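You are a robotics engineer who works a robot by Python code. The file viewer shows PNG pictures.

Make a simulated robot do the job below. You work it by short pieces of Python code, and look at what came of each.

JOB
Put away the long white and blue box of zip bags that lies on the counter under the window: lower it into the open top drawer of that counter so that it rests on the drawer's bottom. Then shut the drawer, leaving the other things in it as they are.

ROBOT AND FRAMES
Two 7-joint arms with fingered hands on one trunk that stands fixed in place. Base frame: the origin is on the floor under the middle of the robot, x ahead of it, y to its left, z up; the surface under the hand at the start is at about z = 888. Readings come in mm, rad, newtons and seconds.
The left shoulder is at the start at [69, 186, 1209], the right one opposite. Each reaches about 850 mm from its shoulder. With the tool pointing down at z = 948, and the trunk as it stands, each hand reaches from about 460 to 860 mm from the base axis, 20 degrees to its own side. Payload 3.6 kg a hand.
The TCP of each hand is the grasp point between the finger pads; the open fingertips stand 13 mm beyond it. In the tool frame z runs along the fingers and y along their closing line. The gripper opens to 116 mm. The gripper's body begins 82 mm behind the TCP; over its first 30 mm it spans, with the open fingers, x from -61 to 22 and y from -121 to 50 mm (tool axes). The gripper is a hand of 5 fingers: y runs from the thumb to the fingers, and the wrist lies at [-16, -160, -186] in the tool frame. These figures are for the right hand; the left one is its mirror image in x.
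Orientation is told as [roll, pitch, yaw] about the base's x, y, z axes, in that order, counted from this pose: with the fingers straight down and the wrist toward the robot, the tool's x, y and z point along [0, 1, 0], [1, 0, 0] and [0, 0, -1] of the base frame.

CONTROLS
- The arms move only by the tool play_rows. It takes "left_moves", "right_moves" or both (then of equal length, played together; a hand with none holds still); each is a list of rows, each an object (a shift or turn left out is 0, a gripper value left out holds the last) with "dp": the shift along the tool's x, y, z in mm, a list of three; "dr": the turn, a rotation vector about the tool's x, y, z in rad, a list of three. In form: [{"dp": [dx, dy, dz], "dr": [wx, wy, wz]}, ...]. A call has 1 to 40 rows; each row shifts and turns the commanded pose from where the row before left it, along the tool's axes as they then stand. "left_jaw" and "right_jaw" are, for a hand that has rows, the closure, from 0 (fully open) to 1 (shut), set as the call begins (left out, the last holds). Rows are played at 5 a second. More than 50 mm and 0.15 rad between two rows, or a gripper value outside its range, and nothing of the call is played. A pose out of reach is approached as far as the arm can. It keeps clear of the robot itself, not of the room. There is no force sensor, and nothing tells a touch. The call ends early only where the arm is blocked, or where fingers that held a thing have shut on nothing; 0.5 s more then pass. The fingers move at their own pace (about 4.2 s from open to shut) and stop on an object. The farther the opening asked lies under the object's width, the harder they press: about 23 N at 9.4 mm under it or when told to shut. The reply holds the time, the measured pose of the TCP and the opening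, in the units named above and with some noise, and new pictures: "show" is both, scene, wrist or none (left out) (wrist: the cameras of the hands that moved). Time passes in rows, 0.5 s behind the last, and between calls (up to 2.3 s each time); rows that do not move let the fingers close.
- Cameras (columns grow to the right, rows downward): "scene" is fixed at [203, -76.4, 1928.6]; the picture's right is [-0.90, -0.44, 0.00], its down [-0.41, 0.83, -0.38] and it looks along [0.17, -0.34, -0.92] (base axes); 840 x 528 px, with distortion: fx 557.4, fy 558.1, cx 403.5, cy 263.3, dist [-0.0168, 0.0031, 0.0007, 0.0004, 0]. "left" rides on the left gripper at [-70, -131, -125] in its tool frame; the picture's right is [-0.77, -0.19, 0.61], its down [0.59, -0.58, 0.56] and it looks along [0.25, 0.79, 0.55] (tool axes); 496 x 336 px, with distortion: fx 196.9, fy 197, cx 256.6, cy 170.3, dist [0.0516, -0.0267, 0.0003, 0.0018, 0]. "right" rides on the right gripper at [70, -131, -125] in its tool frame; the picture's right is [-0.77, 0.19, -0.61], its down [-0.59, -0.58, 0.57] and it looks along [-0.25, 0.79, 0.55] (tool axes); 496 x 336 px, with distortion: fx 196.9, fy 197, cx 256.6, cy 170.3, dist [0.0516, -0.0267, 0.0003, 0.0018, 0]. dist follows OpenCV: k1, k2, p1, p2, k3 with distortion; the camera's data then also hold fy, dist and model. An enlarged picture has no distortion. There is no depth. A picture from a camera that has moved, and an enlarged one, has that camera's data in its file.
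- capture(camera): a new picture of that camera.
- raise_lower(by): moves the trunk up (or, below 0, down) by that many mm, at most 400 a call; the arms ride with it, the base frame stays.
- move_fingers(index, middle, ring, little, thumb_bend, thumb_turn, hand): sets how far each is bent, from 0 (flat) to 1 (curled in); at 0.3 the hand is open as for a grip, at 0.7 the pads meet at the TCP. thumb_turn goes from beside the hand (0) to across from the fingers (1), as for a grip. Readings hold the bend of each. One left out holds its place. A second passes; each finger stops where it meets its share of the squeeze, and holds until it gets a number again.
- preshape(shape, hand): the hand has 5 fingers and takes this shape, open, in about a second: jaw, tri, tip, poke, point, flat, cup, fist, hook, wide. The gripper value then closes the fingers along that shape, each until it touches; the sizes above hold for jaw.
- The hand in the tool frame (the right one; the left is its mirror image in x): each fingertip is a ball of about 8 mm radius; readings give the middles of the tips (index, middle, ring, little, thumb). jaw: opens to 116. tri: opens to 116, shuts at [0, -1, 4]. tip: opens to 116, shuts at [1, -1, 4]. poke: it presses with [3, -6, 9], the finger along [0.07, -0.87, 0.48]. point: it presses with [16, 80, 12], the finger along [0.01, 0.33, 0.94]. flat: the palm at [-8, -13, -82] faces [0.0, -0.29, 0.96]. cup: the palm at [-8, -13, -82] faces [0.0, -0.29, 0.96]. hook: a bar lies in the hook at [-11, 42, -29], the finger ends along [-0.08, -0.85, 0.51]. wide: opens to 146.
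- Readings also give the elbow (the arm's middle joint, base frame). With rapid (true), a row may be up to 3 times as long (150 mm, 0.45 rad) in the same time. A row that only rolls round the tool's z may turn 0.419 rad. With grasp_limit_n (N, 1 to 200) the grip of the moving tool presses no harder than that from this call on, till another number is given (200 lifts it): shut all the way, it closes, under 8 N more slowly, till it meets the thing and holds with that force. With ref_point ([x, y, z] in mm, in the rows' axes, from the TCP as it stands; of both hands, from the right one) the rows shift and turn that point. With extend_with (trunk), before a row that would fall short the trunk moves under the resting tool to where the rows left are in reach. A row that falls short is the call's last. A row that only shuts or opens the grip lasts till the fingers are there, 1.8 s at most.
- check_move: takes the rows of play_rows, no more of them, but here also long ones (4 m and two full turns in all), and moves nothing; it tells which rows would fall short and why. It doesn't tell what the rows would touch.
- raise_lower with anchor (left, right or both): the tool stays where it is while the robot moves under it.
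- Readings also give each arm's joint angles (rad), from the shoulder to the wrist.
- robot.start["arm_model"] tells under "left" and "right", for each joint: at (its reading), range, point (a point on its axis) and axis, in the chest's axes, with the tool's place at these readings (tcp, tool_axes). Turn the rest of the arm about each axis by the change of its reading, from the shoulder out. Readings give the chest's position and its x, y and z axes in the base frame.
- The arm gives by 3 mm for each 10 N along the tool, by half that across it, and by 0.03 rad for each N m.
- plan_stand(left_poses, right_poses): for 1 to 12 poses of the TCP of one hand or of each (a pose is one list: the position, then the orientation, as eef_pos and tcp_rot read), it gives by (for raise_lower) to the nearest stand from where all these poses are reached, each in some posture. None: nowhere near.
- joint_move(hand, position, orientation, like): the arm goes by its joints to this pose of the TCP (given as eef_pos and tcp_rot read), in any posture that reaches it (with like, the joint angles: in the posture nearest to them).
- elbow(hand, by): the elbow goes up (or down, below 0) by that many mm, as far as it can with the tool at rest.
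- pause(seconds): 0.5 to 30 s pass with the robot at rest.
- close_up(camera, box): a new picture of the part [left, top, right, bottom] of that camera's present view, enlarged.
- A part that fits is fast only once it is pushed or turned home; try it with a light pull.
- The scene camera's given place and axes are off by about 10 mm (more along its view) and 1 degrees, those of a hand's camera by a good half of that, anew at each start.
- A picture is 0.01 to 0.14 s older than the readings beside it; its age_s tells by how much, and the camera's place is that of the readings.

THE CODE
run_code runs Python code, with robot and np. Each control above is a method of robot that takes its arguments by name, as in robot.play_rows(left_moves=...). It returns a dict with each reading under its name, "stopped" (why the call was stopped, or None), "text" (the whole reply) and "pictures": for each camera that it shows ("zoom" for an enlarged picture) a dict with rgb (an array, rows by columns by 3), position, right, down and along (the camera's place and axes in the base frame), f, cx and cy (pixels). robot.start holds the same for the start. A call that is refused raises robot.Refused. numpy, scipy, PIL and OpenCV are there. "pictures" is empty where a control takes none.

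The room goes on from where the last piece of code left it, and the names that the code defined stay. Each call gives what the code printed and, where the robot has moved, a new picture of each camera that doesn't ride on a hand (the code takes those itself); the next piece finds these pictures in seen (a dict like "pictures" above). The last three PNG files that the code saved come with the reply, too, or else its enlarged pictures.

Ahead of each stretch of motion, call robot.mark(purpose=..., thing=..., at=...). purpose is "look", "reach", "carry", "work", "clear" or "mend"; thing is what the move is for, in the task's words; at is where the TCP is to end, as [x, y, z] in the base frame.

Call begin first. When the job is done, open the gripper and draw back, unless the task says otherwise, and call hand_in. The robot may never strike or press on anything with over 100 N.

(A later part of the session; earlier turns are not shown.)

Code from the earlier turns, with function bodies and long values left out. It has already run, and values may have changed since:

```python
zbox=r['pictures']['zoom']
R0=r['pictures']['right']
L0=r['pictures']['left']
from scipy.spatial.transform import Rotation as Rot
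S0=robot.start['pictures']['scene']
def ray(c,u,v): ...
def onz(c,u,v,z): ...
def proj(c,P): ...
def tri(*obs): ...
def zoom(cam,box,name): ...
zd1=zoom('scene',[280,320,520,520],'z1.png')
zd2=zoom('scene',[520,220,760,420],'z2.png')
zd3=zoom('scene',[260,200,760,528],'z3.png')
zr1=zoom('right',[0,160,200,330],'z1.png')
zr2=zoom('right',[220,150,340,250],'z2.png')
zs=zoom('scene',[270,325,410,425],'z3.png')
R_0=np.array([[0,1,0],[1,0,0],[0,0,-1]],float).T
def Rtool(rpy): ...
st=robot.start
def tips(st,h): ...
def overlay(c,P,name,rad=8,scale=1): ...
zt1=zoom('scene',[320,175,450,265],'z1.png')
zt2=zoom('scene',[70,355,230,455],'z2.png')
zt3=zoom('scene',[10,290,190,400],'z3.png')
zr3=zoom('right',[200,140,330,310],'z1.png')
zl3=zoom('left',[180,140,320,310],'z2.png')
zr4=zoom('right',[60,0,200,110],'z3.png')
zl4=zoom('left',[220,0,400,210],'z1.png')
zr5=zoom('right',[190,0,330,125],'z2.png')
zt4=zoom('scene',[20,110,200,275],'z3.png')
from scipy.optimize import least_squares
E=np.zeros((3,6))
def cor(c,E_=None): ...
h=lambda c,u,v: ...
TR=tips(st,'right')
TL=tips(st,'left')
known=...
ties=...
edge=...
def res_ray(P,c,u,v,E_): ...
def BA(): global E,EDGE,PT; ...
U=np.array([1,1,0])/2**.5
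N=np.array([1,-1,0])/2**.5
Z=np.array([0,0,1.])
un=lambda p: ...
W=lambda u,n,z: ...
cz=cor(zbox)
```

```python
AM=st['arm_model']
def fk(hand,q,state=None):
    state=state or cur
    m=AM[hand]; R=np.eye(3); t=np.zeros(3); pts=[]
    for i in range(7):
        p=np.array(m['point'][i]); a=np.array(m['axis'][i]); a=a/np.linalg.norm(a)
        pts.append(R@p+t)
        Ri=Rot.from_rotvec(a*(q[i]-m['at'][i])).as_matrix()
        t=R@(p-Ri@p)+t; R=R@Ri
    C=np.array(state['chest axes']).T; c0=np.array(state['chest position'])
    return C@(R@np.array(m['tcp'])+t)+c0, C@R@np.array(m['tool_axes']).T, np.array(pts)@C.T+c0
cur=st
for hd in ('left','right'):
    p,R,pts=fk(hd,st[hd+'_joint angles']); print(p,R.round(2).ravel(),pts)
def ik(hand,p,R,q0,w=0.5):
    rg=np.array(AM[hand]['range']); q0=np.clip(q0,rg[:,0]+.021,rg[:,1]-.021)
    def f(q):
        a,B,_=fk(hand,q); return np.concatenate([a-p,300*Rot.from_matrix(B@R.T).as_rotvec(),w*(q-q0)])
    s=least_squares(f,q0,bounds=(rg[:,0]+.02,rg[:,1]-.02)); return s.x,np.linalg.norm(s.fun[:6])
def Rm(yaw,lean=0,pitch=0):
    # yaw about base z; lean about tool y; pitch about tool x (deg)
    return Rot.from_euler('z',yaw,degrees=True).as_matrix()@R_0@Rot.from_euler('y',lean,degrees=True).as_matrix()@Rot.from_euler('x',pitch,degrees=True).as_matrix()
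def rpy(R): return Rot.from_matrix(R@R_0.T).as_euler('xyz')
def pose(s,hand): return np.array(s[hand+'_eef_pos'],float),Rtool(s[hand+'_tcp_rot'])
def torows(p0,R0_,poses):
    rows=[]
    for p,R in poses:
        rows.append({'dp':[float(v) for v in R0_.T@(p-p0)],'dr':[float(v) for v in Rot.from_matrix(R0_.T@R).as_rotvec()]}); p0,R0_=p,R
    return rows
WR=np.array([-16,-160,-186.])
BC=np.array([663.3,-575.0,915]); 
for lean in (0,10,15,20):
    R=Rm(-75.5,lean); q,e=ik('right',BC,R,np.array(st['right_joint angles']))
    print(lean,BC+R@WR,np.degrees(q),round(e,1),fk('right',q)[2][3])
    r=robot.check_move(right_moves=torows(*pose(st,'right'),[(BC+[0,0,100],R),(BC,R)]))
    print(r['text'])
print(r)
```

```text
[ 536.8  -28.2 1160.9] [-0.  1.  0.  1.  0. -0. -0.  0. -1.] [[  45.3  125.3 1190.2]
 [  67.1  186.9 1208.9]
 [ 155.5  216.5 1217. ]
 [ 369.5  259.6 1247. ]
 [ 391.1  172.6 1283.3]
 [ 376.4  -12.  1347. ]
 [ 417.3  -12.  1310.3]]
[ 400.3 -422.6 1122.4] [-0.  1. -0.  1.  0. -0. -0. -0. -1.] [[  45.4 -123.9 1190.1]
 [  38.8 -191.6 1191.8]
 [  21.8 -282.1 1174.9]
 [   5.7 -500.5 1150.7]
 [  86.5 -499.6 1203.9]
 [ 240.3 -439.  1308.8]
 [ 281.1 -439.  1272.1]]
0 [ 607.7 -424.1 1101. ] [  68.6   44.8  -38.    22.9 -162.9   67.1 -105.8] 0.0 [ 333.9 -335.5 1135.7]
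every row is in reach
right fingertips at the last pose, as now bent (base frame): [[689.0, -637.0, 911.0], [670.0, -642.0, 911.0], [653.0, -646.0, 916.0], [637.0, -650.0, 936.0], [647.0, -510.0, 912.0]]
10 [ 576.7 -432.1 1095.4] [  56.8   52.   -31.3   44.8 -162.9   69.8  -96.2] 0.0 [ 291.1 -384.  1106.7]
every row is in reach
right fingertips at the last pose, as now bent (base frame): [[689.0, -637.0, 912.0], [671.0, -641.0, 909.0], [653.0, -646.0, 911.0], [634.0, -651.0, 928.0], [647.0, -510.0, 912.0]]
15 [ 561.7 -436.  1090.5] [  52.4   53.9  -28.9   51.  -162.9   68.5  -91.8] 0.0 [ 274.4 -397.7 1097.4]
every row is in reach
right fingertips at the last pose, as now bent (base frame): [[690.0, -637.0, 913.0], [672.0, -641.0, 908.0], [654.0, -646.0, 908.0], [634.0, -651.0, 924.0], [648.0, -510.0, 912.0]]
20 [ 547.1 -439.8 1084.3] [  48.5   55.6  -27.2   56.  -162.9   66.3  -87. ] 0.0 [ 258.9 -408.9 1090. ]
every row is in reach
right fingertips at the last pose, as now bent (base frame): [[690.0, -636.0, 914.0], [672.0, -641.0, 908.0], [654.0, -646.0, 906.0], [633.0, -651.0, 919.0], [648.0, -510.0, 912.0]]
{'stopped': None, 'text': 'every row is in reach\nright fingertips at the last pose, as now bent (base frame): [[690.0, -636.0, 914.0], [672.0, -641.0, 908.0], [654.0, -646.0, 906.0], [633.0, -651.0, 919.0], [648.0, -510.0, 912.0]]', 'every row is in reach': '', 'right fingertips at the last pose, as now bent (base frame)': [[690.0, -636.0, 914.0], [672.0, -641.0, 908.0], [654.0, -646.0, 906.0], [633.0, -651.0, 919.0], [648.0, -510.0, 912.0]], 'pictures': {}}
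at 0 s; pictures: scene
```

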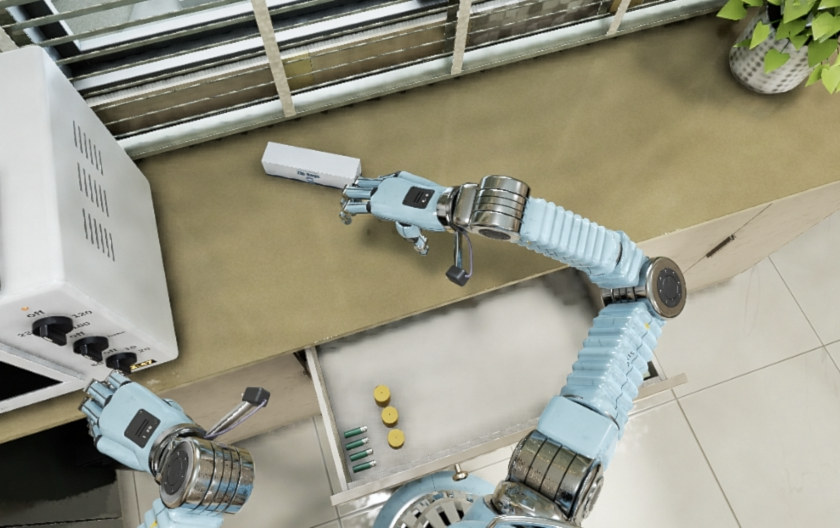

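```python
LEAN,PITCH=12,7
Rg=Rm(-75.5,LEAN,PITCH); Rp=Rm(-45,LEAN,PITCH)
G=np.array([663.3,-575.0,923])+3*np.array([.968,.25,0])
chain=[(G+[-5,5,75],Rg),(G,Rg),(G+[-10,10,60],Rg),(W(-150,410,985),Rp),(W(-150,415,735),Rp),(W(-150,405,930),Rp)]
print(robot.check_move(right_moves=torows(*pose(st,'right'),chain))['text'])
for u,yaw,pit in [(-340,-45,0),(-380,-45,0),(-340,-45,10),(-170,-45,0),(-170,-45,10),(-250,-45,10)]:
    R=Rm(yaw,0,pit)
    c2=chain+[(W(u,110,930),R),(W(u,110,780),R),(W(u,440,780),R)]
    print(u,yaw,pit,robot.check_move(right_moves=torows(*pose(st,'right'),c2))['text'])
```

```text
right hand would fall short: row 4, 5, 6 (row 4: joint 4 at its end (1 is at the shoulder); short by 145.0 mm and 0.14 rad; the last pose is in reach with the trunk moved by 100.0 mm; with extend_with the robot looks for a place from which the rows are in reach)
right fingertips at the last pose, as now bent (base frame): [[235.0, -430.0, 919.0], [222.0, -443.0, 915.0], [209.0, -457.0, 916.0], [196.0, -472.0, 932.0], [133.0, -345.0, 934.0]]
-340 -45 0 right hand would fall short: row 4, 5, 6, 7, 8, 9 (row 4: joint 4 at its end (1 is at the shoulder); short by 145.0 mm and 0.14 rad; another posture of the arm reaches the last pose; with extend_with the robot looks for a place from which the rows are in reach)
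right fingertips at the last pose, as now bent (base frame): [[124.0, -591.0, 775.0], [111.0, -605.0, 775.0], [98.0, -617.0, 780.0], [87.0, -629.0, 800.0], [24.0, -503.0, 776.0]]
-380 -45 0 right hand would fall short: row 4, 5, 6, 7, 8, 9 (row 4: joint 4 at its end (1 is at the shoulder); short by 145.0 mm and 0.14 rad; another posture of the arm reaches the last pose; with extend_with the robot looks for a place from which the rows are in reach)
right fingertips at the last pose, as now bent (base frame): [[96.0, -620.0, 775.0], [82.0, -633.0, 775.0], [70.0, -646.0, 780.0], [58.0, -657.0, 800.0], [-4.0, -532.0, 776.0]]
-340 -45 10 right hand would fall short: row 4, 5, 6, 7, 8, 9 (row 4: joint 4 at its end (1 is at the shoulder); short by 145.0 mm and 0.14 rad; another posture of the arm reaches the last pose; with extend_with the robot looks for a place from which the rows are in reach)
right fingertips at the last pose, as now bent (base frame): [[123.0, -590.0, 763.0], [109.0, -603.0, 763.0], [97.0, -617.0, 768.0], [88.0, -630.0, 788.0], [24.0, -504.0, 787.0]]
-170 -45 0 right hand would fall short: row 4, 5, 6, 7, 8, 9 (row 4: joint 4 at its end (1 is at the shoulder); short by 145.0 mm and 0.14 rad; another posture of the arm reaches the last pose; with extend_with the robot looks for a place from which the rows are in reach)
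right fingertips at the last pose, as now bent (base frame): [[244.0, -471.0, 775.0], [231.0, -485.0, 775.0], [218.0, -497.0, 780.0], [207.0, -509.0, 800.0], [144.0, -383.0, 776.0]]
-170 -45 10 right hand would fall short: row 4, 5, 6, 7, 8, 9 (row 4: joint 4 at its end (1 is at the shoulder); short by 145.0 mm and 0.14 rad; another posture of the arm reaches the last pose; with extend_with the robot looks for a place from which the rows are in reach)
right fingertips at the last pose, as now bent (base frame): [[243.0, -470.0, 764.0], [230.0, -483.0, 764.0], [218.0, -497.0, 769.0], [209.0, -510.0, 788.0], [144.0, -384.0, 788.0]]
-250 -45 10 right hand would fall short: row 4, 5, 6, 7, 8, 9 (row 4: joint 4 at its end (1 is at the shoulder); short by 145.0 mm and 0.14 rad; another posture of the arm reaches the last pose; with extend_with the robot looks for a place from which the rows are in reach)
right fingertips at the last pose, as now bent (base frame): [[187.0, -526.0, 764.0], [173.0, -540.0, 764.0], [161.0, -553.0, 768.0], [152.0, -567.0, 788.0], [88.0, -440.0, 788.0]]
at 0 s; pictures: scene
```

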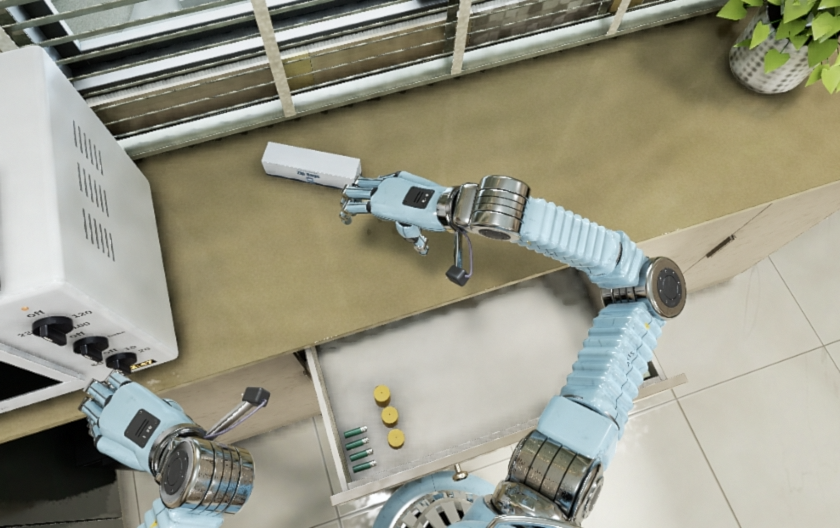

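```python
rgR=np.array(AM['right']['range'])
def sols(p,R,dz=0,n=40,seed=0):
    rng=np.random.default_rng(seed); out=[]
    for i in range(n):
        q0=rng.uniform(rgR[:,0],rgR[:,1]); q0[5]=abs(q0[5])
        q,e=ik('right',p-[0,0,dz],R,q0,w=0.3)
        if e<1: out.append((q,fk('right',q)[2][3]+[0,0,dz]))
    return out
import time
t=time.time()
for name,p,R,dz in [('grasp',G,Rg,0),('hover',W(-170,420,965),Rp,200),('place',W(-170,415,735),Rp,200),('pre',W(-340,110,900),Rm(-45),200),('push0',W(-340,110,780),Rm(-45),200),('push1',W(-340,440,780),Rm(-45),200)]:
    print(name)
    o=sols(p,R,dz,n=14)
    for q,el in sorted(o,key=lambda a:a[0][2]): print('  ',np.degrees(q).round(0),el.round(0))
print(time.time()-t)
P=lambda p,R:[float(v) for v in list(p)+list(rpy(R))]
print(robot.plan_stand(right_poses=[P(W(-170,420,965),Rp),P(W(-170,415,735),Rp),P(W(-340,110,900),Rm(-45)),P(W(-340,110,780),Rm(-45)),P(W(-340,440,780),Rm(-45))]))
```

```text
grasp
   [  94.   54. -146.   40.  110.  -37.   93.] [ 330. -355. 1233.]
   [  82.   61. -104.   41. -104.   50.  -86.] [ 308. -387. 1204.]
   [  81.   62. -101.   41. -106.   51.  -87.] [ 306. -389. 1201.]
   [  74.   62.  -82.   41. -119.   57.  -89.] [ 300. -395. 1182.]
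   [  66.   59.  -57.   41. -135.   63.  -95.] [ 295. -396. 1154.]
   [  58.   50.  -19.   40. -163.   69. -107.] [ 297. -378. 1110.]
   [  58.   50.  -19.   40. -163.   69. -107.] [ 297. -378. 1110.]
   [  65.   27.   53.   41.  135.   63. -134.] [ 338. -294. 1089.]
   [  86.   25.  116.   41. -105.  -39.   38.] [ 369. -260. 1168.]
   [  94.   32.  146.   40.   34.   29. -130.] [ 367. -278. 1209.]
hover
   [  51.   93. -146.  133.  138.   77.   -2.] [ 119. -498. 1405.]
   [-14.  99. -71. 135. -39. -66. 165.] [  35. -504. 1414.]
   [-62.  65.  -3. 132. -25. -43. 121.] [-147. -446. 1367.]
   [-62.  55.   3. 132. 163.  39. -75.] [-182. -413. 1341.]
   [ -55.   19.   20.  133. -161.   40. -137.] [-225. -270. 1236.]
   [ -49.    7.   28.  133. -151.   46. -157.] [-207. -213. 1195.]
   [ -44.   -3.   36.  134. -146.   52. -171.] [-178. -171. 1165.]
   [ -21.  -22.   63.  135. -141.   71.  162.] [ -66.  -97. 1112.]
   [169. 121. 105. 127. 138.  64. -13.] [  40. -493. 1420.]
   [169. 121. 105. 127. 138.  64. -13.] [  40. -493. 1420.]
   [  50.   -3.  144.  134. -163.  108.  100.] [ 252. -166. 1148.]
   [  51.   -1.  146.  133.   16. -109.  -82.] [ 258. -173. 1152.]
place
   [  34.   45. -146.   82.  159.   77.   26.] [ 177. -390. 1182.]
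   [  20.   56. -118.   83.  -34.  -68. -171.] [ 112. -433. 1201.]
   [-34.  26.  -7.  82. -52. -15. 116.] [-135. -315. 1162.]
   [ -34.   16.    6.   82.  163.    8. -112.] [-138. -268. 1145.]
   [-34.  14.   8.  82.  -5.  -7.  53.] [-137. -260. 1142.]
   [ -33.   11.   12.   82. -163.    8. -152.] [-135. -246. 1137.]
   [ -33.   10.   14.   82. -154.    8. -163.] [-133. -240. 1134.]
   [ -32.    8.   16.   82. -148.    9. -171.] [-132. -234. 1132.]
   [ -32.    8.   16.   82. -148.    9. -171.] [-132. -234. 1132.]
   [ -22.  -10.   45.   82. -121.   27.  136.] [ -77. -154. 1103.]
   [ 34.  -4. 146.  82.  29. -73. -99.] [ 177. -174. 1103.]
   [  34.   -4.  146.   82. -151.   73.   81.] [ 177. -174. 1104.]
pre
   [ -27.   51. -112.   96.  122.  114.   -7.] [-112. -405. 1219.]
   [-51.  52. -76.  96. -79. -92. 164.] [-187. -390. 1295.]
push0
   [ -13.   29. -132.   65.  154.  107.   14.] [ -69. -319. 1127.]
   [ -17.   32. -123.   65.  -35. -105. -171.] [ -86. -331. 1140.]
   [ -63.    8.   -7.   64. -146.  -45. -171.] [-246. -185. 1251.]
   [ -63.    8.   -7.   64. -146.  -45. -171.] [-246. -185. 1251.]
   [ -63.    1.    4.   64. -163.  -42. -162.] [-241. -157. 1246.]
   [ -16.  -22.  124.   65.   79.  -81. -117.] [ -72.  -94. 1115.]
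   [ -16.  -22.  124.   65. -101.   81.   63.] [ -72.  -94. 1115.]
   [ -12.  -19.  133.   65. -107.   85.   62.] [ -60. -106. 1107.]
   [  -8.  -15.  146.   65.   63.  -91. -121.] [ -45. -128. 1096.]
push1
   [  22.   55. -146.   76.  156.   79.   25.] [ 112. -436. 1203.]
   [   6.   66. -112.   77.  -41.  -70. -171.] [  47. -465. 1237.]
   [-30.  61. -49.  77. -63. -47. 168.] [ -79. -447. 1255.]
   [-43.  29.   6.  76. -98. -10. 155.] [-171. -328. 1201.]
   [ -41.   22.   16.   76. -141.   -3. -171.] [-171. -299. 1184.]
   [ -41.   22.   17.   76. -149.   -3. -164.] [-171. -297. 1183.]
   [ -41.   21.   17.   76. -162.   -3. -152.] [-170. -295. 1181.]
   [ -41.   21.   17.   76. -163.   -3. -150.] [-170. -295. 1181.]
   [ -41.   20.   19.   76.  161.   -3. -116.] [-169. -289. 1178.]
   [ -16.   -5.   74.   77. -111.   40.  109.] [ -63. -191. 1095.]
   [  22.    9.  144.   76. -148.   76.   76.] [ 119. -253. 1091.]
   [  22.   10.  146.   76.   31.  -76. -105.] [ 123. -259. 1093.]
5.73867130279541
{'stopped': None, 'text': 'by: 200.0', 'by': 200.0, 'pictures': {}}
at 0 s; pictures: scene
```

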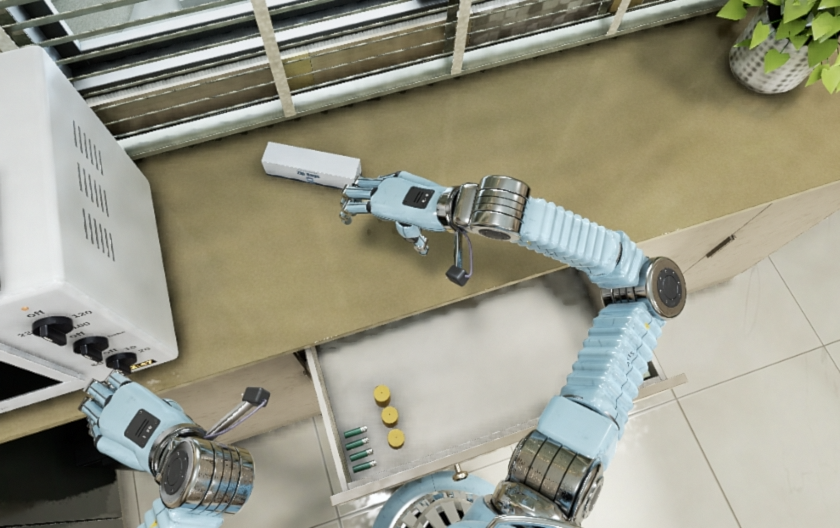

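```python
def chk(hand,poses,s=None):
    r=robot.check_move(**{hand+'_moves':torows(*pose(s or cur,hand),poses)})
    return r['text'].split('\n')[0][:230]
for dz in (150,250):
  for yaw in (-45,-75,-105,-135):
    for u in (-110,-200):
        R=Rm(yaw,LEAN,PITCH)
        c=[(G+[-5,5,75],Rg),(G,Rg),(W(0,700,965-dz*.6),Rg),(W(u,410,965-dz),R),(W(u,410,735-dz),R),(W(u,410,920-dz),R)]
        print(dz,yaw,u,chk('right',c))
```

```text
150 -45 -110 right hand would fall short: row 4, 5, 6 (row 4: joint 5 at its end (1 is at the shoulder); short by 144.0 mm and 0.244 rad; another posture of the arm reaches the last pose; with extend_with the robot looks for a place from which
150 -45 -200 right hand would fall short: row 4 (row 4: joint 5 at its end (1 is at the shoulder); short by 163.0 mm and 0.227 rad; another posture of the arm reaches the last pose; with extend_with the robot looks for a place from which the r
150 -75 -110 right hand would fall short: row 4, 5, 6 (row 4: joint 4, 5 at its end (1 is at the shoulder); short by 90.0 mm and 0.0 rad; another posture of the arm reaches the last pose; with extend_with the robot looks for a place from which
150 -75 -200 right hand would fall short: row 4, 5, 6 (row 4: joint 5 at its end (1 is at the shoulder); short by 130.0 mm and 0.0 rad; another posture of the arm reaches the last pose; with extend_with the robot looks for a place from which t
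150 -105 -110 right hand would fall short: row 4 (row 4: joint 4, 6 at its end (1 is at the shoulder); short by 41.0 mm and 0.07 rad; another posture of the arm reaches the last pose; with extend_with the robot looks for a place from which the 
150 -105 -200 right hand would fall short: row 4 (row 4: joint 4, 5 at its end (1 is at the shoulder); short by 57.0 mm and 0.087 rad; another posture of the arm reaches the last pose; with extend_with the robot looks for a place from which the
150 -135 -110 every row is in reach
150 -135 -200 every row is in reach
250 -45 -110 right hand would fall short: row 4, 5, 6 (row 4: joint 5 at its end (1 is at the shoulder); short by 207.0 mm and 0.332 rad; another posture of the arm reaches the last pose; with extend_with the robot looks for a place from which
250 -45 -200 right hand would fall short: row 4, 5, 6 (row 4: joint 5 at its end (1 is at the shoulder); short by 245.0 mm and 0.349 rad; another posture of the arm reaches the last pose; with extend_with the robot looks for a place from which
250 -75 -110 right hand would fall short: row 4, 5, 6 (row 4: joint 3, 5 at its end (1 is at the shoulder); short by 94.0 mm and 0.017 rad; another posture of the arm reaches the last pose; with extend_with the robot looks for a place from whi
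250 -75 -200 right hand would fall short: row 4, 5, 6 (row 4: joint 5 at its end (1 is at the shoulder); short by 204.0 mm and 0.0 rad; another posture of the arm reaches the last pose; with extend_with the robot looks for a place from which t
250 -105 -110 every row is in reach
250 -105 -200 every row is in reach
250 -135 -110 every row is in reach
250 -135 -200 every row is in reach
at 0 s; pictures: scene
```

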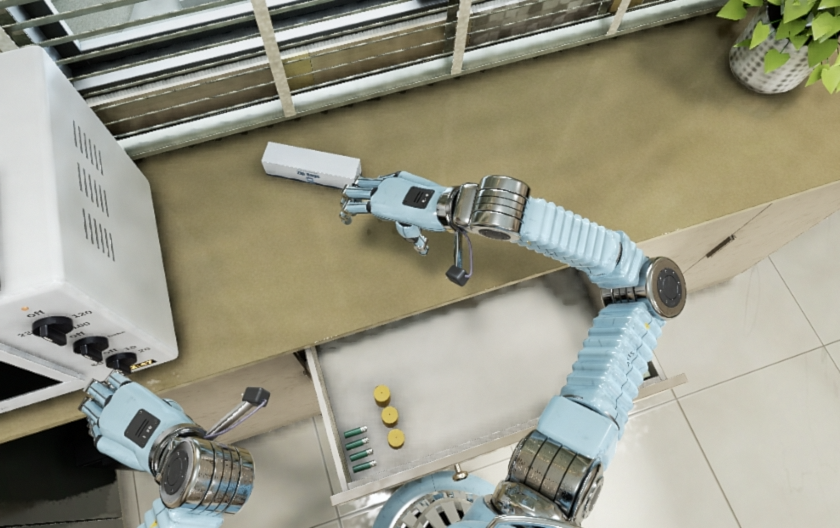

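```python
for dz in (0,150,250):
  for yaw,pit in ((-45,0),(-45,25),(-70,10),(-90,0),(-90,25)):
    for u in (150,60):
        R=Rm(yaw,0,pit)
        off=R@np.array([0,80,0.])
        c=[(W(u,195,930-dz)-off,R),(W(u,195,810-dz)-off,R),(W(u,520,810-dz)-off,R)]
        print(dz,yaw,pit,u,chk('left',c))
```

```text
0 -45 0 150 left hand would fall short: row 1, 2, 3 (row 1: joint 4, 6 at its end (1 is at the shoulder); short by 266.0 mm and 0.489 rad; another posture of the arm reaches the last pose; with extend_with the robot looks for a place from whi
0 -45 0 60 left hand would fall short: row 1, 2, 3 (row 1: joint 4, 6 at its end (1 is at the shoulder); short by 303.0 mm and 0.506 rad; another posture of the arm reaches the last pose; with extend_with the robot looks for a place from whi
0 -45 25 150 left hand would fall short: row 1, 2, 3 (row 1: joint 4, 6 at its end (1 is at the shoulder); short by 185.0 mm and 0.419 rad; another posture of the arm reaches the last pose; with extend_with the robot looks for a place from whi
0 -45 25 60 left hand would fall short: row 1, 2, 3 (row 1: joint 4, 6 at its end (1 is at the shoulder); short by 217.0 mm and 0.419 rad; another posture of the arm reaches the last pose; with extend_with the robot looks for a place from whi
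0 -70 10 150 left hand would fall short: row 1, 2, 3 (row 1: joint 4, 6 at its end (1 is at the shoulder); short by 216.0 mm and 0.663 rad; another posture of the arm reaches the last pose; with extend_with the robot looks for a place from whi
0 -70 10 60 left hand would fall short: row 1, 2, 3 (row 1: joint 4, 6 at its end (1 is at the shoulder); short by 259.0 mm and 0.716 rad; another posture of the arm reaches the last pose; with extend_with the robot looks for a place from whi
0 -90 0 150 left hand would fall short: row 1, 2 (row 1: joint 4, 6 at its end (1 is at the shoulder); short by 198.0 mm and 0.803 rad; another posture of the arm reaches the last pose; with extend_with the robot looks for a place from which 
0 -90 0 60 left hand would fall short: row 1, 2, 3 (row 1: joint 4, 6 at its end (1 is at the shoulder); short by 253.0 mm and 0.925 rad; another posture of the arm reaches the last pose; with extend_with the robot looks for a place from whi
0 -90 25 150 left hand would fall short: row 1, 2 (row 1: joint 4, 6 at its end (1 is at the shoulder); short by 95.0 mm and 0.419 rad; another posture of the arm reaches the last pose; with extend_with the robot looks for a place from which t
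0 -90 25 60 left hand would fall short: row 1, 2, 3 (row 1: joint 4, 6 at its end (1 is at the shoulder); short by 160.0 mm and 0.628 rad; another posture of the arm reaches the last pose; with extend_with the robot looks for a place from whi
150 -45 0 150 left hand would fall short: row 1, 2, 3 (row 1: joint 4, 6 at its end (1 is at the shoulder); short by 332.0 mm and 0.506 rad; another posture of the arm reaches the last pose; with extend_with the robot looks for a place from whi
150 -45 0 60 left hand would fall short: row 1, 2, 3 (row 1: joint 4, 6 at its end (1 is at the shoulder); short by 369.0 mm and 0.506 rad; another posture of the arm reaches the last pose; with extend_with the robot looks for a place from whi
150 -45 25 150 left hand would fall short: row 1, 2, 3 (row 1: joint 4, 6 at its end (1 is at the shoulder); short by 246.0 mm and 0.436 rad; another posture of the arm reaches the last pose; with extend_with the robot looks for a place from whi
150 -45 25 60 left hand would fall short: row 1, 2, 3 (row 1: joint 4, 6 at its end (1 is at the shoulder); short by 278.0 mm and 0.454 rad; another posture of the arm reaches the last pose; with extend_with the robot looks for a place from whi
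150 -70 10 150 left hand would fall short: row 1, 2, 3 (row 1: joint 4, 6 at its end (1 is at the shoulder); short by 278.0 mm and 0.681 rad; another posture of the arm reaches the last pose; with extend_with the robot looks for a place from whi
150 -70 10 60 left hand would fall short: row 1, 2, 3 (row 1: joint 4, 6 at its end (1 is at the shoulder); short by 325.0 mm and 0.768 rad; another posture of the arm reaches the last pose; with extend_with the robot looks for a place from whi
150 -90 0 150 every row is in reach
150 -90 0 60 left hand would fall short: row 1, 2, 3 (row 1: joint 4, 6 at its end (1 is at the shoulder); short by 316.0 mm and 0.942 rad; another posture of the arm reaches the last pose; with extend_with the robot looks for a place from whi
150 -90 25 150 every row is in reach
150 -90 25 60 left hand would fall short: row 1, 2 (row 1: joint 4, 6 at its end (1 is at the shoulder); short by 205.0 mm and 0.663 rad; another posture of the arm reaches the last pose; with extend_with the robot looks for a place from which 
250 -45 0 150 left hand would fall short: row 1, 2, 3 (row 1: joint 4 at its end (1 is at the shoulder); short by 381.0 mm and 0.489 rad; another posture of the arm reaches the last pose; with extend_with the robot looks for a place from which 
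250 -45 0 60 left hand would fall short: row 1, 2, 3 (row 1: joint 4, 6 at its end (1 is at the shoulder); short by 412.0 mm and 0.524 rad; the last pose is in reach with the trunk moved by -50.0 mm; with extend_with the robot looks for a plac
250 -45 25 150 left hand would fall short: row 1 (row 1: the arm would meet the robot's body; short by 192.0 mm and 0.297 rad; another posture of the arm reaches the last pose; with extend_with the robot looks for a place from which the rows are
250 -45 25 60 left hand would fall short: row 1, 2, 3 (row 1: joint 4, 6 at its end (1 is at the shoulder); short by 280.0 mm and 0.419 rad; the last pose is in reach with the trunk moved by -100.0 mm; with extend_with the robot looks for a pla
250 -70 10 150 left hand would fall short: row 1, 2 (row 1: the arm would meet the robot's body; short by 285.0 mm and 0.611 rad; another posture of the arm reaches the last pose; with extend_with the robot looks for a place from which the rows 
250 -70 10 60 left hand would fall short: row 1, 2, 3 (row 1: joint 4, 6 at its end (1 is at the shoulder); short by 349.0 mm and 0.716 rad; another posture of the arm reaches the last pose; with extend_with the robot looks for a place from whi
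250 -90 0 150 left hand would fall short: row 3 (row 3: the arm is stretched; short by 73.0 mm and 0.0 rad; the last pose is in reach with the trunk moved by -150.0 mm; with extend_with the robot looks for a place from which the rows are in rea
250 -90 0 60 left hand would fall short: row 1, 2, 3 (row 1: the arm would meet the robot's body; short by 326.0 mm and 0.855 rad; the last pose is in reach with the trunk moved by -100.0 mm; with extend_with the robot looks for a place from w
250 -90 25 150 left hand would fall short: row 3 (row 3: the arm is stretched; short by 48.0 mm and 0.0 rad; the last pose is in reach with the trunk moved by -150.0 mm; with extend_with the robot looks for a place from which the rows are in rea
250 -90 25 60 left hand would fall short: row 3 (row 3: the arm is stretched; short by 44.0 mm and 0.0 rad; the last pose is in reach with the trunk moved by -150.0 mm; with extend_with the robot looks for a place from which the rows are in rea
at 0 s; pictures: scene
```

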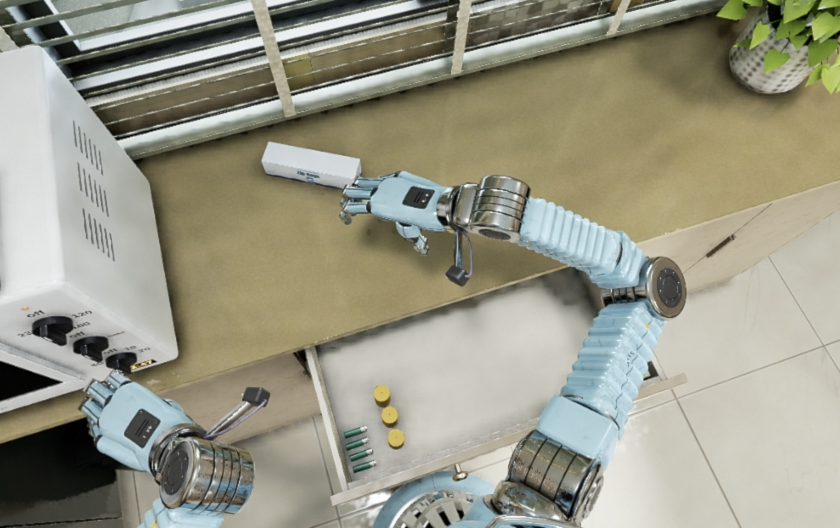

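```python
zl5=zoom('left',[420,225,496,335],'z1.png'); zl5['cam']=2; overlay(zl5,tips(st,'left'),'z1.png',scale=2)
zs2=zoom('scene',[280,340,340,385],'z2.png'); zs2['cam']=0
zs3=zoom('scene',[680,165,840,300],'z3.png'); zs3['cam']=0
```

```text
at 0 s; pictures: z1.png, z2.png, z3.png
```

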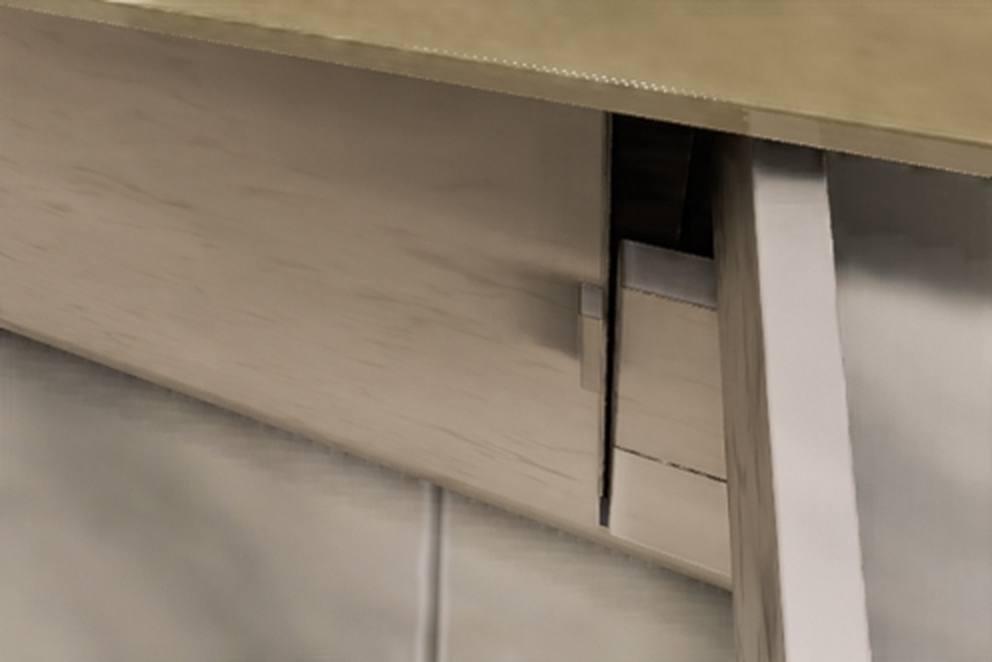

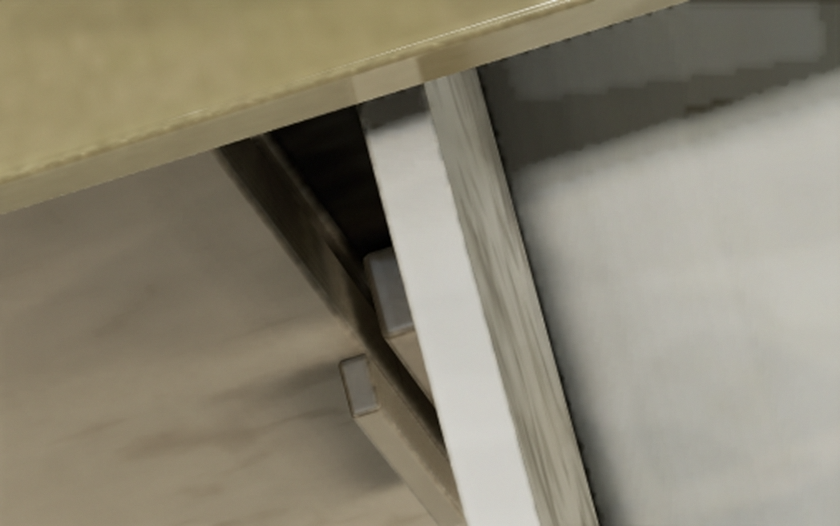

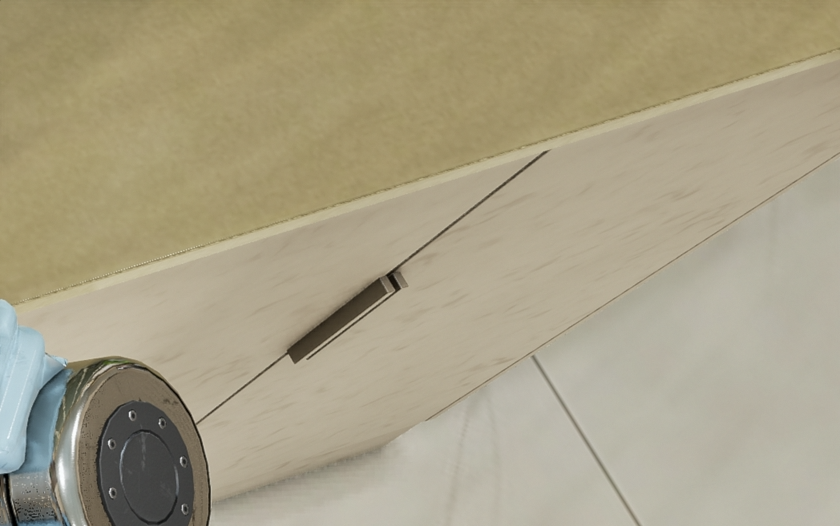

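```python
def tric(*obs):
    P_,r=tri(*[(cor(c),u,v) for c,u,v in obs]); return un(P_),np.round(r,1)
print('2nd front corner',tric((zs2,385,339),h(zl5,621,286)))
print('2nd back corner',tric((zs2,365,256),h(zl5,622,239)))
print('handle',tric((zs2,354,416),h(zl5,580,314)),tric((zs2,340,362),h(zl5,581,282)))
def onn(c,u,v,n):
    o,d=ray(cor(c),u,v); return un(o+d*(n-o@N)/(d@N))
print('slab',onn(*h(zl5,750,109),511),onn(*h(zl5,750,135),511),onn(zs2,355,75,511),onn(zs2,360,103,511))
print('wall top L',un(onz(cor(zl5),*h(zl5,752,140)[1:],828)),un(onz(cor(zl5),*h(zl5,870,660)[1:],828)))
for uv in [(372,190),(393,248),(409,308)]: print('candle',un(onz(cor(zd1),*uv,786)))
print('dark thing',un(onz(cor(zd2),466,408,712)),un(onz(cor(zd2),425,420,712)))
# hand model (right, jaw closed/half open): spheres (x,y,z,r)
def handpts(yt=35):
    f=[[9,yt,6,8],[-10,yt,6,8],[-28,yt,1,8],[-44,yt,-18,8],[0,-yt,4,8]]
    k=[[x,yt*.45+42,-48,10] for x in (14,-10,-32)]+[[-52,yt*.45+36,-62,9]]+[[x,yt*.75+24,-16,9] for x in (11,-10,-30)]
    b=[[12,38,-88,14],[-48,30,-95,14],[0,-80,-45,12],[12,-70,-90,20],[-16,-60,-120,35],[-16,-120,-150,36],[-16,-160,-186,50],[75,-140,-135,24]]
    return np.array(f,float),np.array(k,float),np.array(b,float)
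for name,p,R,dz in [('hover',W(-200,385,965),Rm(-135,12,0),150),('place',W(-200,385,735),Rm(-135,12,0),150)]:
    print(name)
    for q,el in sorted(sols(p,R,dz,n=14),key=lambda a:a[0][2]): print('  ',np.degrees(q).round(0),el.round(0))
```

```text
2nd front corner (array([203.8, 522.7, 669. ]), array([0.3, 0.3]))
2nd back corner (array([203.3, 539. , 670.4]), array([0., 0.]))
handle (array([213.6, 511. , 664.2]), array([0.1, 0.1])) (array([213.3, 521.1, 668. ]), array([0.1, 0.1]))
slab [187.  511.  887.1] [186.1 511.  870.5] [176.9 511.  885.5] [178.8 511.  869.1]
wall top L [183.  525.5 828. ] [172.1 414.2 828. ]
candle [ 60.3 399.2 786. ]
candle [ 58.  352.5 786. ]
candle [ 59.8 307.  786. ]
dark thing [-528.2  258.8  712. ] [-490.9  260.4  712. ]
hover
   [  85.   72. -146.  139. -117.   79.   52.] [ 261. -432. 1372.]
   [  60.   83. -115.  140. -120.   96.   43.] [ 188. -477. 1337.]
   [  41.   85.  -91.  141. -122.  104.   38.] [ 149. -489. 1314.]
   [  27.   85.  -74.  141. -124.  109.   34.] [ 123. -494. 1296.]
   [-11. -22.  27. 139. 118. 102. -97.] [  -6.  -88. 1049.]
place
   [  58.   37. -146.   91. -109.   55.   50.] [ 291. -328. 1183.]
   [  41.   51. -114.   92. -125.   77.   38.] [ 212. -400. 1168.]
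   [  27.   54.  -94.   92. -135.   86.   30.] [ 159. -419. 1153.]
   [  20.   54.  -83.   92. -140.   91.   25.] [ 129. -422. 1143.]
   [ -7. -22.  39.  91. 118.  71. -62.] [  10.  -93. 1045.]
   [ -7. -22.  39.  91. -62. -71. 118.] [  10.  -93. 1045.]
   [  56.  -22.  141.   91. -110.  -16.  112.] [ 240.  -63. 1122.]
   [  56.  -22.  141.   91. -110.  -16.  112.] [ 240.  -63. 1122.]
   [ 58. -19. 146.  91.  60.  12. -61.] [ 253.  -72. 1128.]
   [  58.  -19.  146.   91. -120.  -12.  119.] [ 253.  -73. 1128.]
at 0 s; pictures: none, as the robot has not moved
```

```python
from scipy.spatial.transform import Slerp
def lead(R,zc=800,yt=45):
    f,k,b=handpts(yt); A=np.vstack([f,k,b]); Pw=A[:,:3]@R.T
    ext=Pw@N+A[:,3]; i=int(np.argmax(ext)); nf=len(f)+len(k)
    c=Pw[i]+A[i,3]*N
    body=ext[i]-ext[nf:].max()
    zz=Pw[:,2]-c[2]+zc; nn=Pw@N-ext[i]+522
    dsl=np.hypot(np.maximum(511-nn,0),np.maximum(np.maximum(zz-888,868-zz),0))-A[:,3]
    return i,nf,c,body,dsl.min(),(zz-A[:,3]).min()
def margin(q): return np.degrees(np.minimum(q-rgR[:,0],rgR[:,1]-q)).min()
def ikc(p,R,q0):
    q0=np.clip(q0,rgR[:,0]+.021,rgR[:,1]-.021)
    def f(q):
        a,B,_=fk('right',q); m=np.minimum(q-rgR[:,0],rgR[:,1]-q)
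        return np.concatenate([a-p,300*Rot.from_matrix(B@R.T).as_rotvec(),.5*(q-q0),3*np.maximum(.5-m,0)])
    s=least_squares(f,q0,bounds=(rgR[:,0]+.02,rgR[:,1]-.02),max_nfev=25); return s.x,np.linalg.norm(s.fun[:6])
qpl=np.radians([41,51,-114,92,-125,77,38]); DZ=np.array([0,0,200.])
cands=[]
for yaw in (-45,-75,-105,-135,-165,-195,-225):
  for lean in (-30,0,30,60,90):
    for pit in (-45,-20,0,25,50):
        R=Rm(yaw,lean,pit); i,nf,c,body,dsl,zmin=lead(R)
        if i<nf and body>20 and dsl>15: cands.append((yaw,lean,pit,i,c,body,dsl))
print(len(cands)); t=time.time(); res=[]
for yaw,lean,pit,i,c,body,dsl in cands:
    R=Rm(yaw,lean,pit)
    for u in (100,-150,-400):
        q,e=ikc(W(u,200,800)-c-DZ,R,qpl)
        if e>2: continue
        q1,e1=ikc(W(u,200,900)-c-DZ,R,q); q2,e2=ikc(W(u,360,800)-c-DZ,R,q); q3,e3=ikc(W(u,525,800)-c-DZ,R,q2)
        if max(e1,e2,e3)>2: continue
        w=fk('right',q)[2][5]+DZ
        res.append((np.abs(q1-qpl).max(),yaw,lean,pit,u,i,round(min(map(margin,(q,q1,q2,q3)))),np.degrees(q).round(0),w.round(0)))
    if time.time()-t>100: print('cut',yaw); break
for r in sorted(res,key=lambda a:a[0]):
    if np.hypot(*r[-1][:2])>190: print(round(np.degrees(r[0])),*r[1:])
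```

```text
55
39 -75 -30 -20 -400 5 2 [  -9.   11. -136.   37. -150.   93.    4.] [-214. -169.  862.]
54 -105 30 -20 -400 0 1 [   3.   17. -132.   61. -143.  101.   73.] [-155. -149.  883.]
55 -135 30 25 100 0 15 [  50.   -2. -111.   78. -127.  100.   73.] [ 173.  117. 1013.]
79 -135 60 -20 -400 4 14 [   1.   25. -120.   55. -134.   91.   99.] [-116. -205.  856.]
86 -135 60 0 -400 0 3 [   5.   18. -130.   61. -142.   99.  106.] [-129. -147.  874.]
98 -165 60 25 -400 4 9 [   1.   27. -131.   63. -151.   86.  123.] [-176. -220.  897.]
110 -195 60 50 -400 4 10 [   1.   26. -131.   63. -152.   83.  136.] [-167. -216.  891.]
at 0 s; pictures: none, as the robot has not moved
```

```python
def lead2(hand,R,zc=800,yt=45):
    f,k,b=handpts(yt); A=np.vstack([f,k,b]).copy()
    if hand=='left': A[:,0]*=-1
    Pw=A[:,:3]@R.T
    ext=Pw@N+A[:,3]; i=int(np.argmax(ext)); nf=len(f)+len(k)
    c=Pw[i]+A[i,3]*N
    body=ext[i]-ext[nf:].max()
    zz=Pw[:,2]-c[2]+zc; nn=Pw@N-ext[i]+522
    dsl=np.hypot(np.maximum(511-nn,0),np.maximum(np.maximum(zz-888,868-zz),0))-A[:,3]
    return i,nf,c,body,dsl.min(),Pw[-2]-c
t=time.time()
for dz in (0,60,120):
    for u in (-100,-160):
        R=Rm(-135,12,0); Rg0=Rm(-75.5,12,0)
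        c=[(G+[-5,5,75],Rg0),(G,Rg0),(W(0,700,965-dz*.6),Rm(-100,12,0)),(W(u,385,955-dz),R),(W(u,385,735-dz),R),(W(u,385,920-dz),R)]
        print(dz,u,chk('right',c)[:140])
for dz in (150,):
  for yaw in (-45,-60,-75,-90,-105,-120):
    for lean in (-20,0,20,45):
      for pit in (-30,-15,0,15):
        R=Rm(yaw,lean,pit); i,nf,c,body,dsl,w=lead2('left',R,yt=66)
        if not(i<nf and body>15 and dsl>12): continue
        u=150; wr=W(u,200,800)+w
        if np.hypot(*wr[:2])<200: continue
        ch=[(W(u+120,200,900-dz)-c,R),(W(u,200,800-dz)-c,R),(W(u,525,800-dz)-c,R)]
        print(dz,yaw,lean,pit,'lead',i,round(body),round(dsl),wr.round(0),chk('left',ch).replace('left hand would fall short:','')[:90])
print(time.time()-t)
```

```text
0 -100 right hand would fall short: row 4 (row 4: joint 3, 4 at its end (1 is at the shoulder); short by 25.0 mm and 0.035 rad; the last pose is in
0 -160 right hand would fall short: row 4, 5, 6 (row 4: joint 4 at its end (1 is at the shoulder); short by 86.0 mm and 0.14 rad; the last pose is 
60 -100 every row is in reach
60 -160 right hand would fall short: row 4, 6 (row 4: joint 4, 6 at its end (1 is at the shoulder); short by 52.0 mm and 0.087 rad; the last pose is
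120 -100 every row is in reach
120 -160 every row is in reach
150 -45 -20 -30 lead 0 65 17 [ 65. 206. 842.]  row 1, 2, 3 (row 1: joint 4 at its end (1 is at the shoulder); short by 352.0 mm and 0.62
150 -45 -20 -15 lead 9 48 29 [ 94. 205. 888.]  row 1, 2, 3 (row 1: joint 4 at its end (1 is at the shoulder); short by 323.0 mm and 0.52
150 -45 -20 0 lead 9 30 20 [135. 195. 951.]  row 1 (row 1: the arm would meet the robot's body; short by 244.0 mm and 0.401 rad; anoth
150 -45 -20 15 lead 5 18 18 [174. 171. 971.] every row is in reach
150 -45 0 -30 lead 0 65 16 [ 53. 194. 853.]  row 1, 2, 3 (row 1: joint 4 at its end (1 is at the shoulder); short by 350.0 mm and 0.62
150 -60 -20 -30 lead 11 61 26 [ 95. 218. 833.]  row 1, 2, 3 (row 1: joint 4 at its end (1 is at the shoulder); short by 363.0 mm and 0.75
150 -60 -20 -15 lead 11 45 19 [126. 216. 902.]  row 1, 2, 3 (row 1: joint 4 at its end (1 is at the shoulder); short by 320.0 mm and 0.66
150 -60 -20 0 lead 7 28 28 [152. 188. 935.]  row 2 (row 2: the arm would meet the robot's body; short by 5.0 mm and 0.0 rad; another p
150 -60 -20 15 lead 8 17 20 [172. 146. 980.]  row 2, 3 (row 2: the arm would meet the robot's body; short by 10.0 mm and 0.0 rad; anoth
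150 -60 0 -30 lead 2 65 16 [ 87. 215. 849.]  row 1, 2, 3 (row 1: joint 4 at its end (1 is at the shoulder); short by 358.0 mm and 0.78
150 -60 0 -15 lead 11 51 19 [ 94. 197. 904.]  row 1, 2, 3 (row 1: joint 4 at its end (1 is at the shoulder); short by 349.0 mm and 0.69
150 -60 0 0 lead 11 32 13 [112. 166. 970.]  row 1, 2, 3 (row 1: joint 4 at its end (1 is at the shoulder); short by 305.0 mm and 0.61
150 -60 20 -30 lead 2 71 19 [ 73. 207. 842.]  row 1, 2, 3 (row 1: joint 4 at its end (1 is at the shoulder); short by 370.0 mm and 0.89
150 -60 45 -30 lead 2 79 27 [ 60. 199. 826.]  row 1, 2, 3 (row 1: joint 4 at its end (1 is at the shoulder); short by 368.0 mm and 1.06
150 -75 -20 -30 lead 11 45 30 [164. 248. 833.]  row 3 (row 3: the arm is stretched; short by 48.0 mm and 0.0 rad; the last pose is in rea
150 -75 -20 -15 lead 8 30 42 [164. 209. 870.]  row 2, 3 (row 2: the arm would meet the robot's body; short by 7.0 mm and 0.0 rad; the la
150 -75 -20 0 lead 8 22 30 [191. 191. 929.] every row is in reach
150 -75 0 -30 lead 11 53 26 [153. 245. 830.]  row 3 (row 3: the arm is stretched; short by 47.0 mm and 0.0 rad; the last pose is in rea
150 -75 0 -15 lead 11 40 17 [158. 228. 904.] every row is in reach
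150 -75 0 0 lead 8 28 33 [148. 180. 924.] every row is in reach
150 -75 0 15 lead 8 19 21 [158. 141. 978.] every row is in reach
150 -75 20 -30 lead 2 64 15 [140. 242. 842.]  row 1, 2, 3 (row 1: joint 4 at its end (1 is at the shoulder); short by 354.0 mm and 1.01
150 -75 20 -15 lead 11 52 15 [124. 219. 893.]  row 1, 2, 3 (row 1: joint 4 at its end (1 is at the shoulder); short by 336.0 mm and 0.89
150 -75 45 -30 lead 2 79 28 [125. 239. 826.]  row 1, 2, 3 (row 1: joint 4 at its end (1 is at the shoulder); short by 356.0 mm and 1.16
150 -75 45 -15 lead 2 68 17 [ 81. 203. 878.]  row 1, 2, 3 (row 1: joint 4 at its end (1 is at the shoulder); short by 350.0 mm and 1.06
150 -90 -20 -30 lead 3 29 25 [227. 250. 840.]  row 3 (row 3: the arm is stretched; short by 102.0 mm and 0.0 rad; the last pose is in re
150 -90 -20 -15 lead 8 23 38 [228. 221. 870.]  row 3 (row 3: the arm is stretched; short by 70.0 mm and 0.0 rad; the last pose is in rea
150 -90 0 -30 lead 3 40 22 [214. 250. 832.]  row 3 (row 3: the arm is stretched; short by 103.0 mm and 0.0 rad; the last pose is in re
150 -90 0 -15 lead 3 30 17 [214. 232. 904.]  row 3 (row 3: the arm is stretched; short by 11.0 mm and 0.0 rad; the last pose is in rea
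150 -90 0 0 lead 8 23 30 [205. 197. 924.] every row is in reach
150 -90 0 15 lead 8 16 19 [205. 157. 978.] every row is in reach
150 -90 20 -15 lead 3 46 18 [180. 232. 888.] every row is in reach
150 -90 20 0 lead 3 35 15 [158. 196. 948.] every row is in reach
150 -90 20 15 lead 8 26 28 [146. 157. 955.] every row is in reach
150 -90 45 -30 lead 2 73 28 [199. 260. 826.]  row 3 (row 3: the arm is stretched; short by 94.0 mm and 0.0 rad; the last pose is in rea
150 -90 45 -15 lead 2 68 19 [147. 237. 878.]  row 1, 2, 3 (row 1: the arm would meet the robot's body; short by 324.0 mm and 1.152 rad;
150 -105 -20 -30 lead 8 19 47 [273. 229. 807.]  row 3 (row 3: the arm is stretched; short by 226.0 mm and 0.0 rad; the last pose is in re
150 -105 0 -30 lead 3 25 20 [287. 248. 832.]  row 3 (row 3: the arm is stretched; short by 185.0 mm and 0.0 rad; the last pose is in re
150 -105 0 -15 lead 8 20 37 [271. 222. 861.]  row 3 (row 3: the arm is stretched; short by 127.0 mm and 0.0 rad; the last pose is in re
150 -105 0 0 lead 8 16 26 [265. 198. 924.]  row 3 (row 3: the arm is stretched; short by 54.0 mm and 0.0 rad; the last pose is in rea
150 -105 20 -30 lead 3 40 23 [278. 250. 821.]  row 3 (row 3: the arm is stretched; short by 198.0 mm and 0.0 rad; the last pose is in re
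150 -105 20 -15 lead 3 37 18 [250. 239. 888.]  row 3 (row 3: the arm is stretched; short by 62.0 mm and 0.0 rad; the last pose is in rea
150 -105 20 0 lead 3 32 15 [219. 210. 948.] every row is in reach
150 -105 20 15 lead 8 23 27 [198. 175. 955.] every row is in reach
150 -105 45 -30 lead 2 61 25 [275. 261. 826.]  row 3 (row 3: the arm is stretched; short by 185.0 mm and 0.0 rad; the last pose is in re
150 -105 45 -15 lead 2 63 20 [219. 252. 878.]  row 3 (row 3: the arm is stretched; short by 39.0 mm and 0.0 rad; the last pose is in rea
150 -105 45 0 lead 2 59 13 [164. 225. 924.]  row 1, 2 (row 1: the arm would meet the robot's body; short by 290.0 mm and 1.117 rad; an
150 -105 45 15 lead 3 50 26 [117. 185. 936.]  row 1, 2, 3 (row 1: joint 4 at its end (1 is at the shoulder); short by 306.0 mm and 1.08
150 -120 20 -30 lead 3 24 21 [349. 231. 821.]  row 3 (row 3: the arm is stretched; short by 299.0 mm and 0.0 rad; the last pose is in re
150 -120 20 -15 lead 3 26 16 [319. 228. 888.]  row 3 (row 3: the arm is stretched; short by 140.0 mm and 0.0 rad; the last pose is in re
150 -120 20 0 lead 3 25 14 [282. 208. 948.]  row 3 (row 3: the arm is stretched; short by 41.0 mm and 0.0 rad; the last pose is in rea
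150 -120 45 -30 lead 2 31 20 [349. 242. 826.]  row 3 (row 3: the arm is stretched; short by 285.0 mm and 0.0 rad; the last pose is in re
150 -120 45 -15 lead 2 53 19 [293. 249. 878.]  row 3 (row 3: the arm is stretched; short by 119.0 mm and 0.0 rad; the last pose is in re
150 -120 45 0 lead 2 55 16 [233. 236. 924.]  row 3 (row 3: the arm is stretched; short by 5.0 mm and 0.0 rad; the last pose is in reac
38.87880825996399
at 0 s; pictures: scene
```

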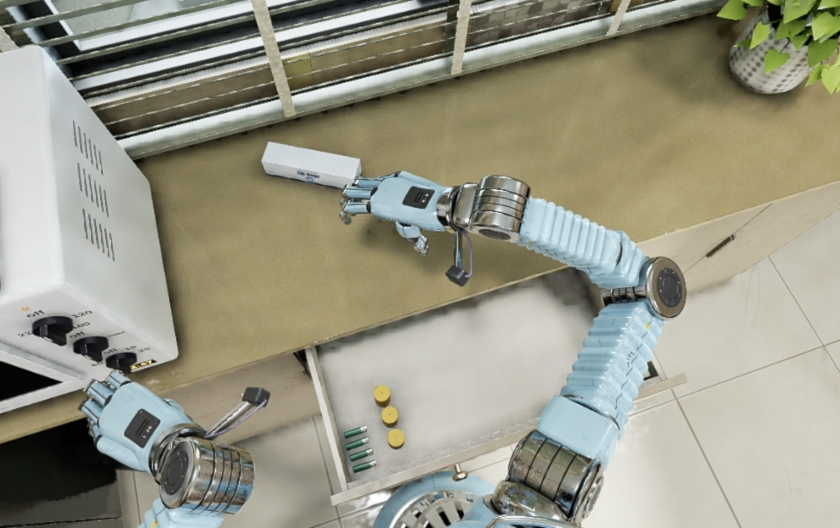

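```python
from math import comb
def ease(n,a=.25):
    t=(np.arange(n)+.5)/n; v=np.minimum(1,np.minimum(t,1-t)/a); s=np.cumsum(v); return s/s[-1]
def bez(ctrl,s):
    ctrl=np.array(ctrl,float); k=len(ctrl)-1; tt=np.linspace(0,1,400)
    C=sum(comb(k,i)*((1-tt)**(k-i)*tt**i)[:,None]*ctrl[i] for i in range(k+1))
    L=np.r_[0,np.cumsum(np.linalg.norm(np.diff(C,axis=0),axis=1))]+tt*1e-6; L/=L[-1]
    return np.stack([np.interp(s,L,C[:,j]) for j in range(3)],1)
def seg(ctrl,Ra,Rb,n,rend=1.0,rstart=0.0,a=.25):
    s=ease(n,a); Ps=bez(ctrl,s); sl=Slerp([0,1],Rot.from_matrix([Ra,Rb]))
    return [(p,sl(np.clip((x-rstart)/(rend-rstart),0,1)).as_matrix()) for p,x in zip(Ps,s)]
CMD={hd:pose(st,hd) for hd in ('left','right')}
def report(r):
    print('stopped',r['stopped'],'t',r['clock'])
    for hd in ('left','right'):
        p,R=pose(r,hd); print(hd,p,'un',un(p),'err',p-CMD[hd][0],np.degrees(Rot.from_matrix(R@CMD[hd][1].T).as_rotvec()),'w',r[hd+'_grip_width'],'q',np.degrees(r[hd+'_joint angles']).round(0),'elb',r[hd+'_elbow'])
    print('chest',r['chest position'],r['chest axes'][0])
def play(left=None,right=None,**kw):
    global cur
    a={}
    for hd,ps in (('left',left),('right',right)):
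        if ps: a[hd+'_moves']=torows(*CMD[hd],ps)
    r=robot.play_rows(**a,**kw); cur=r
    for hd,ps in (('left',left),('right',right)):
        if ps: CMD[hd]=ps[-1]
    for k,c in r['pictures'].items(): c['cam']={'scene':0,'right':1,'left':2}[k]
    report(r); return r
Rg=Rm(-75.5,12,0); BX=np.array([.968,.25,0]); BY=np.array([.25,-.968,0])
G=np.array([663.3,-575.0,923])+3*BX
PG=G+[0,0,62]
p0,Ra=CMD['right']
path=seg([p0,p0*.35+PG*.65+[0,0,25],PG+[0,0,40],PG],Ra,Rg,16,rend=.93)
rows=torows(p0,Ra,path); print(max(np.linalg.norm(r['dp']) for r in rows),max(np.linalg.norm(r['dr']) for r in rows))
t=robot.check_move(right_moves=torows(p0,Ra,path+[(G,Rg)]))['text']; print(t)
if t.startswith('every'):
    robot.mark(purpose='reach',thing='box of zip bags',at=[float(v) for v in G])
    r=play(right=path,right_jaw=0.2,show='wrist')
    print(r['right_fingertips'])
    R1=r['pictures']['right']
    def boxpts(c,yaw,z0,L=199,Wd=49.5,H=54):
        ax=np.array([np.cos(np.radians(yaw)),np.sin(np.radians(yaw)),0]); ay=np.cross(Z,ax)
        return np.array([np.array([c[0],c[1],z0])+a*L/2*ax+b*Wd/2*ay+k*H*Z for a in(-1,1) for b in(-1,1) for k in (0,1)])
    BP=boxpts([663.3,-575],14.5,887.5)
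    zr6=zoom('right',[140,130,380,320],'z1.png'); zr6['cam']=1; overlay(cor(zr6),BP,'z1.png',rad=1.5,scale=2)
    zs4=zoom('scene',[220,110,420,250],'z2.png'); zs4['cam']=0; overlay(cor(zs4),tips(r,'right'),'z2.png')
```

```text
28.47165493196322 0.11954518029417602
every row is in reach
right fingertips at the last pose, as now bent (base frame): [[692.0, -636.0, 921.0], [674.0, -640.0, 917.0], [656.0, -645.0, 918.0], [637.0, -650.0, 934.0], [650.0, -509.0, 920.0]]
stopped None t 4.5
left [ 538.6  -28.9 1160.4] un [ 360.4  401.3 1160.4] err [-0.2  0.8  1.1] [ 0.   0.1 -0. ] w 115.8 q [  94.   38.  -51.  110.   52. -106.   78.] elb [373.8, 257.6, 1246.7]
right [ 666.9 -574.6  985.6] un [ 65.3 877.9 985.6] err [ 0.7 -0.4  0.6] [ 0.1  0.2 -0. ] w 92.6 q [  63.   61.  -44.   52. -150.   74.  -93.] elb [286.5, -409.9, 1155.5]
chest [27.3, -0.2, 1192.7] [0.996, -0.0001, -0.0895]
[[8.9, 54.1, 5.1], [-9.9, 55.7, 3.7], [-27.5, 55.2, 0.2], [-43.2, 57.4, -16.5], [-0.3, -55.1, 4.7]]
at 5 s; pictures: scene, z1.png, z2.png
```

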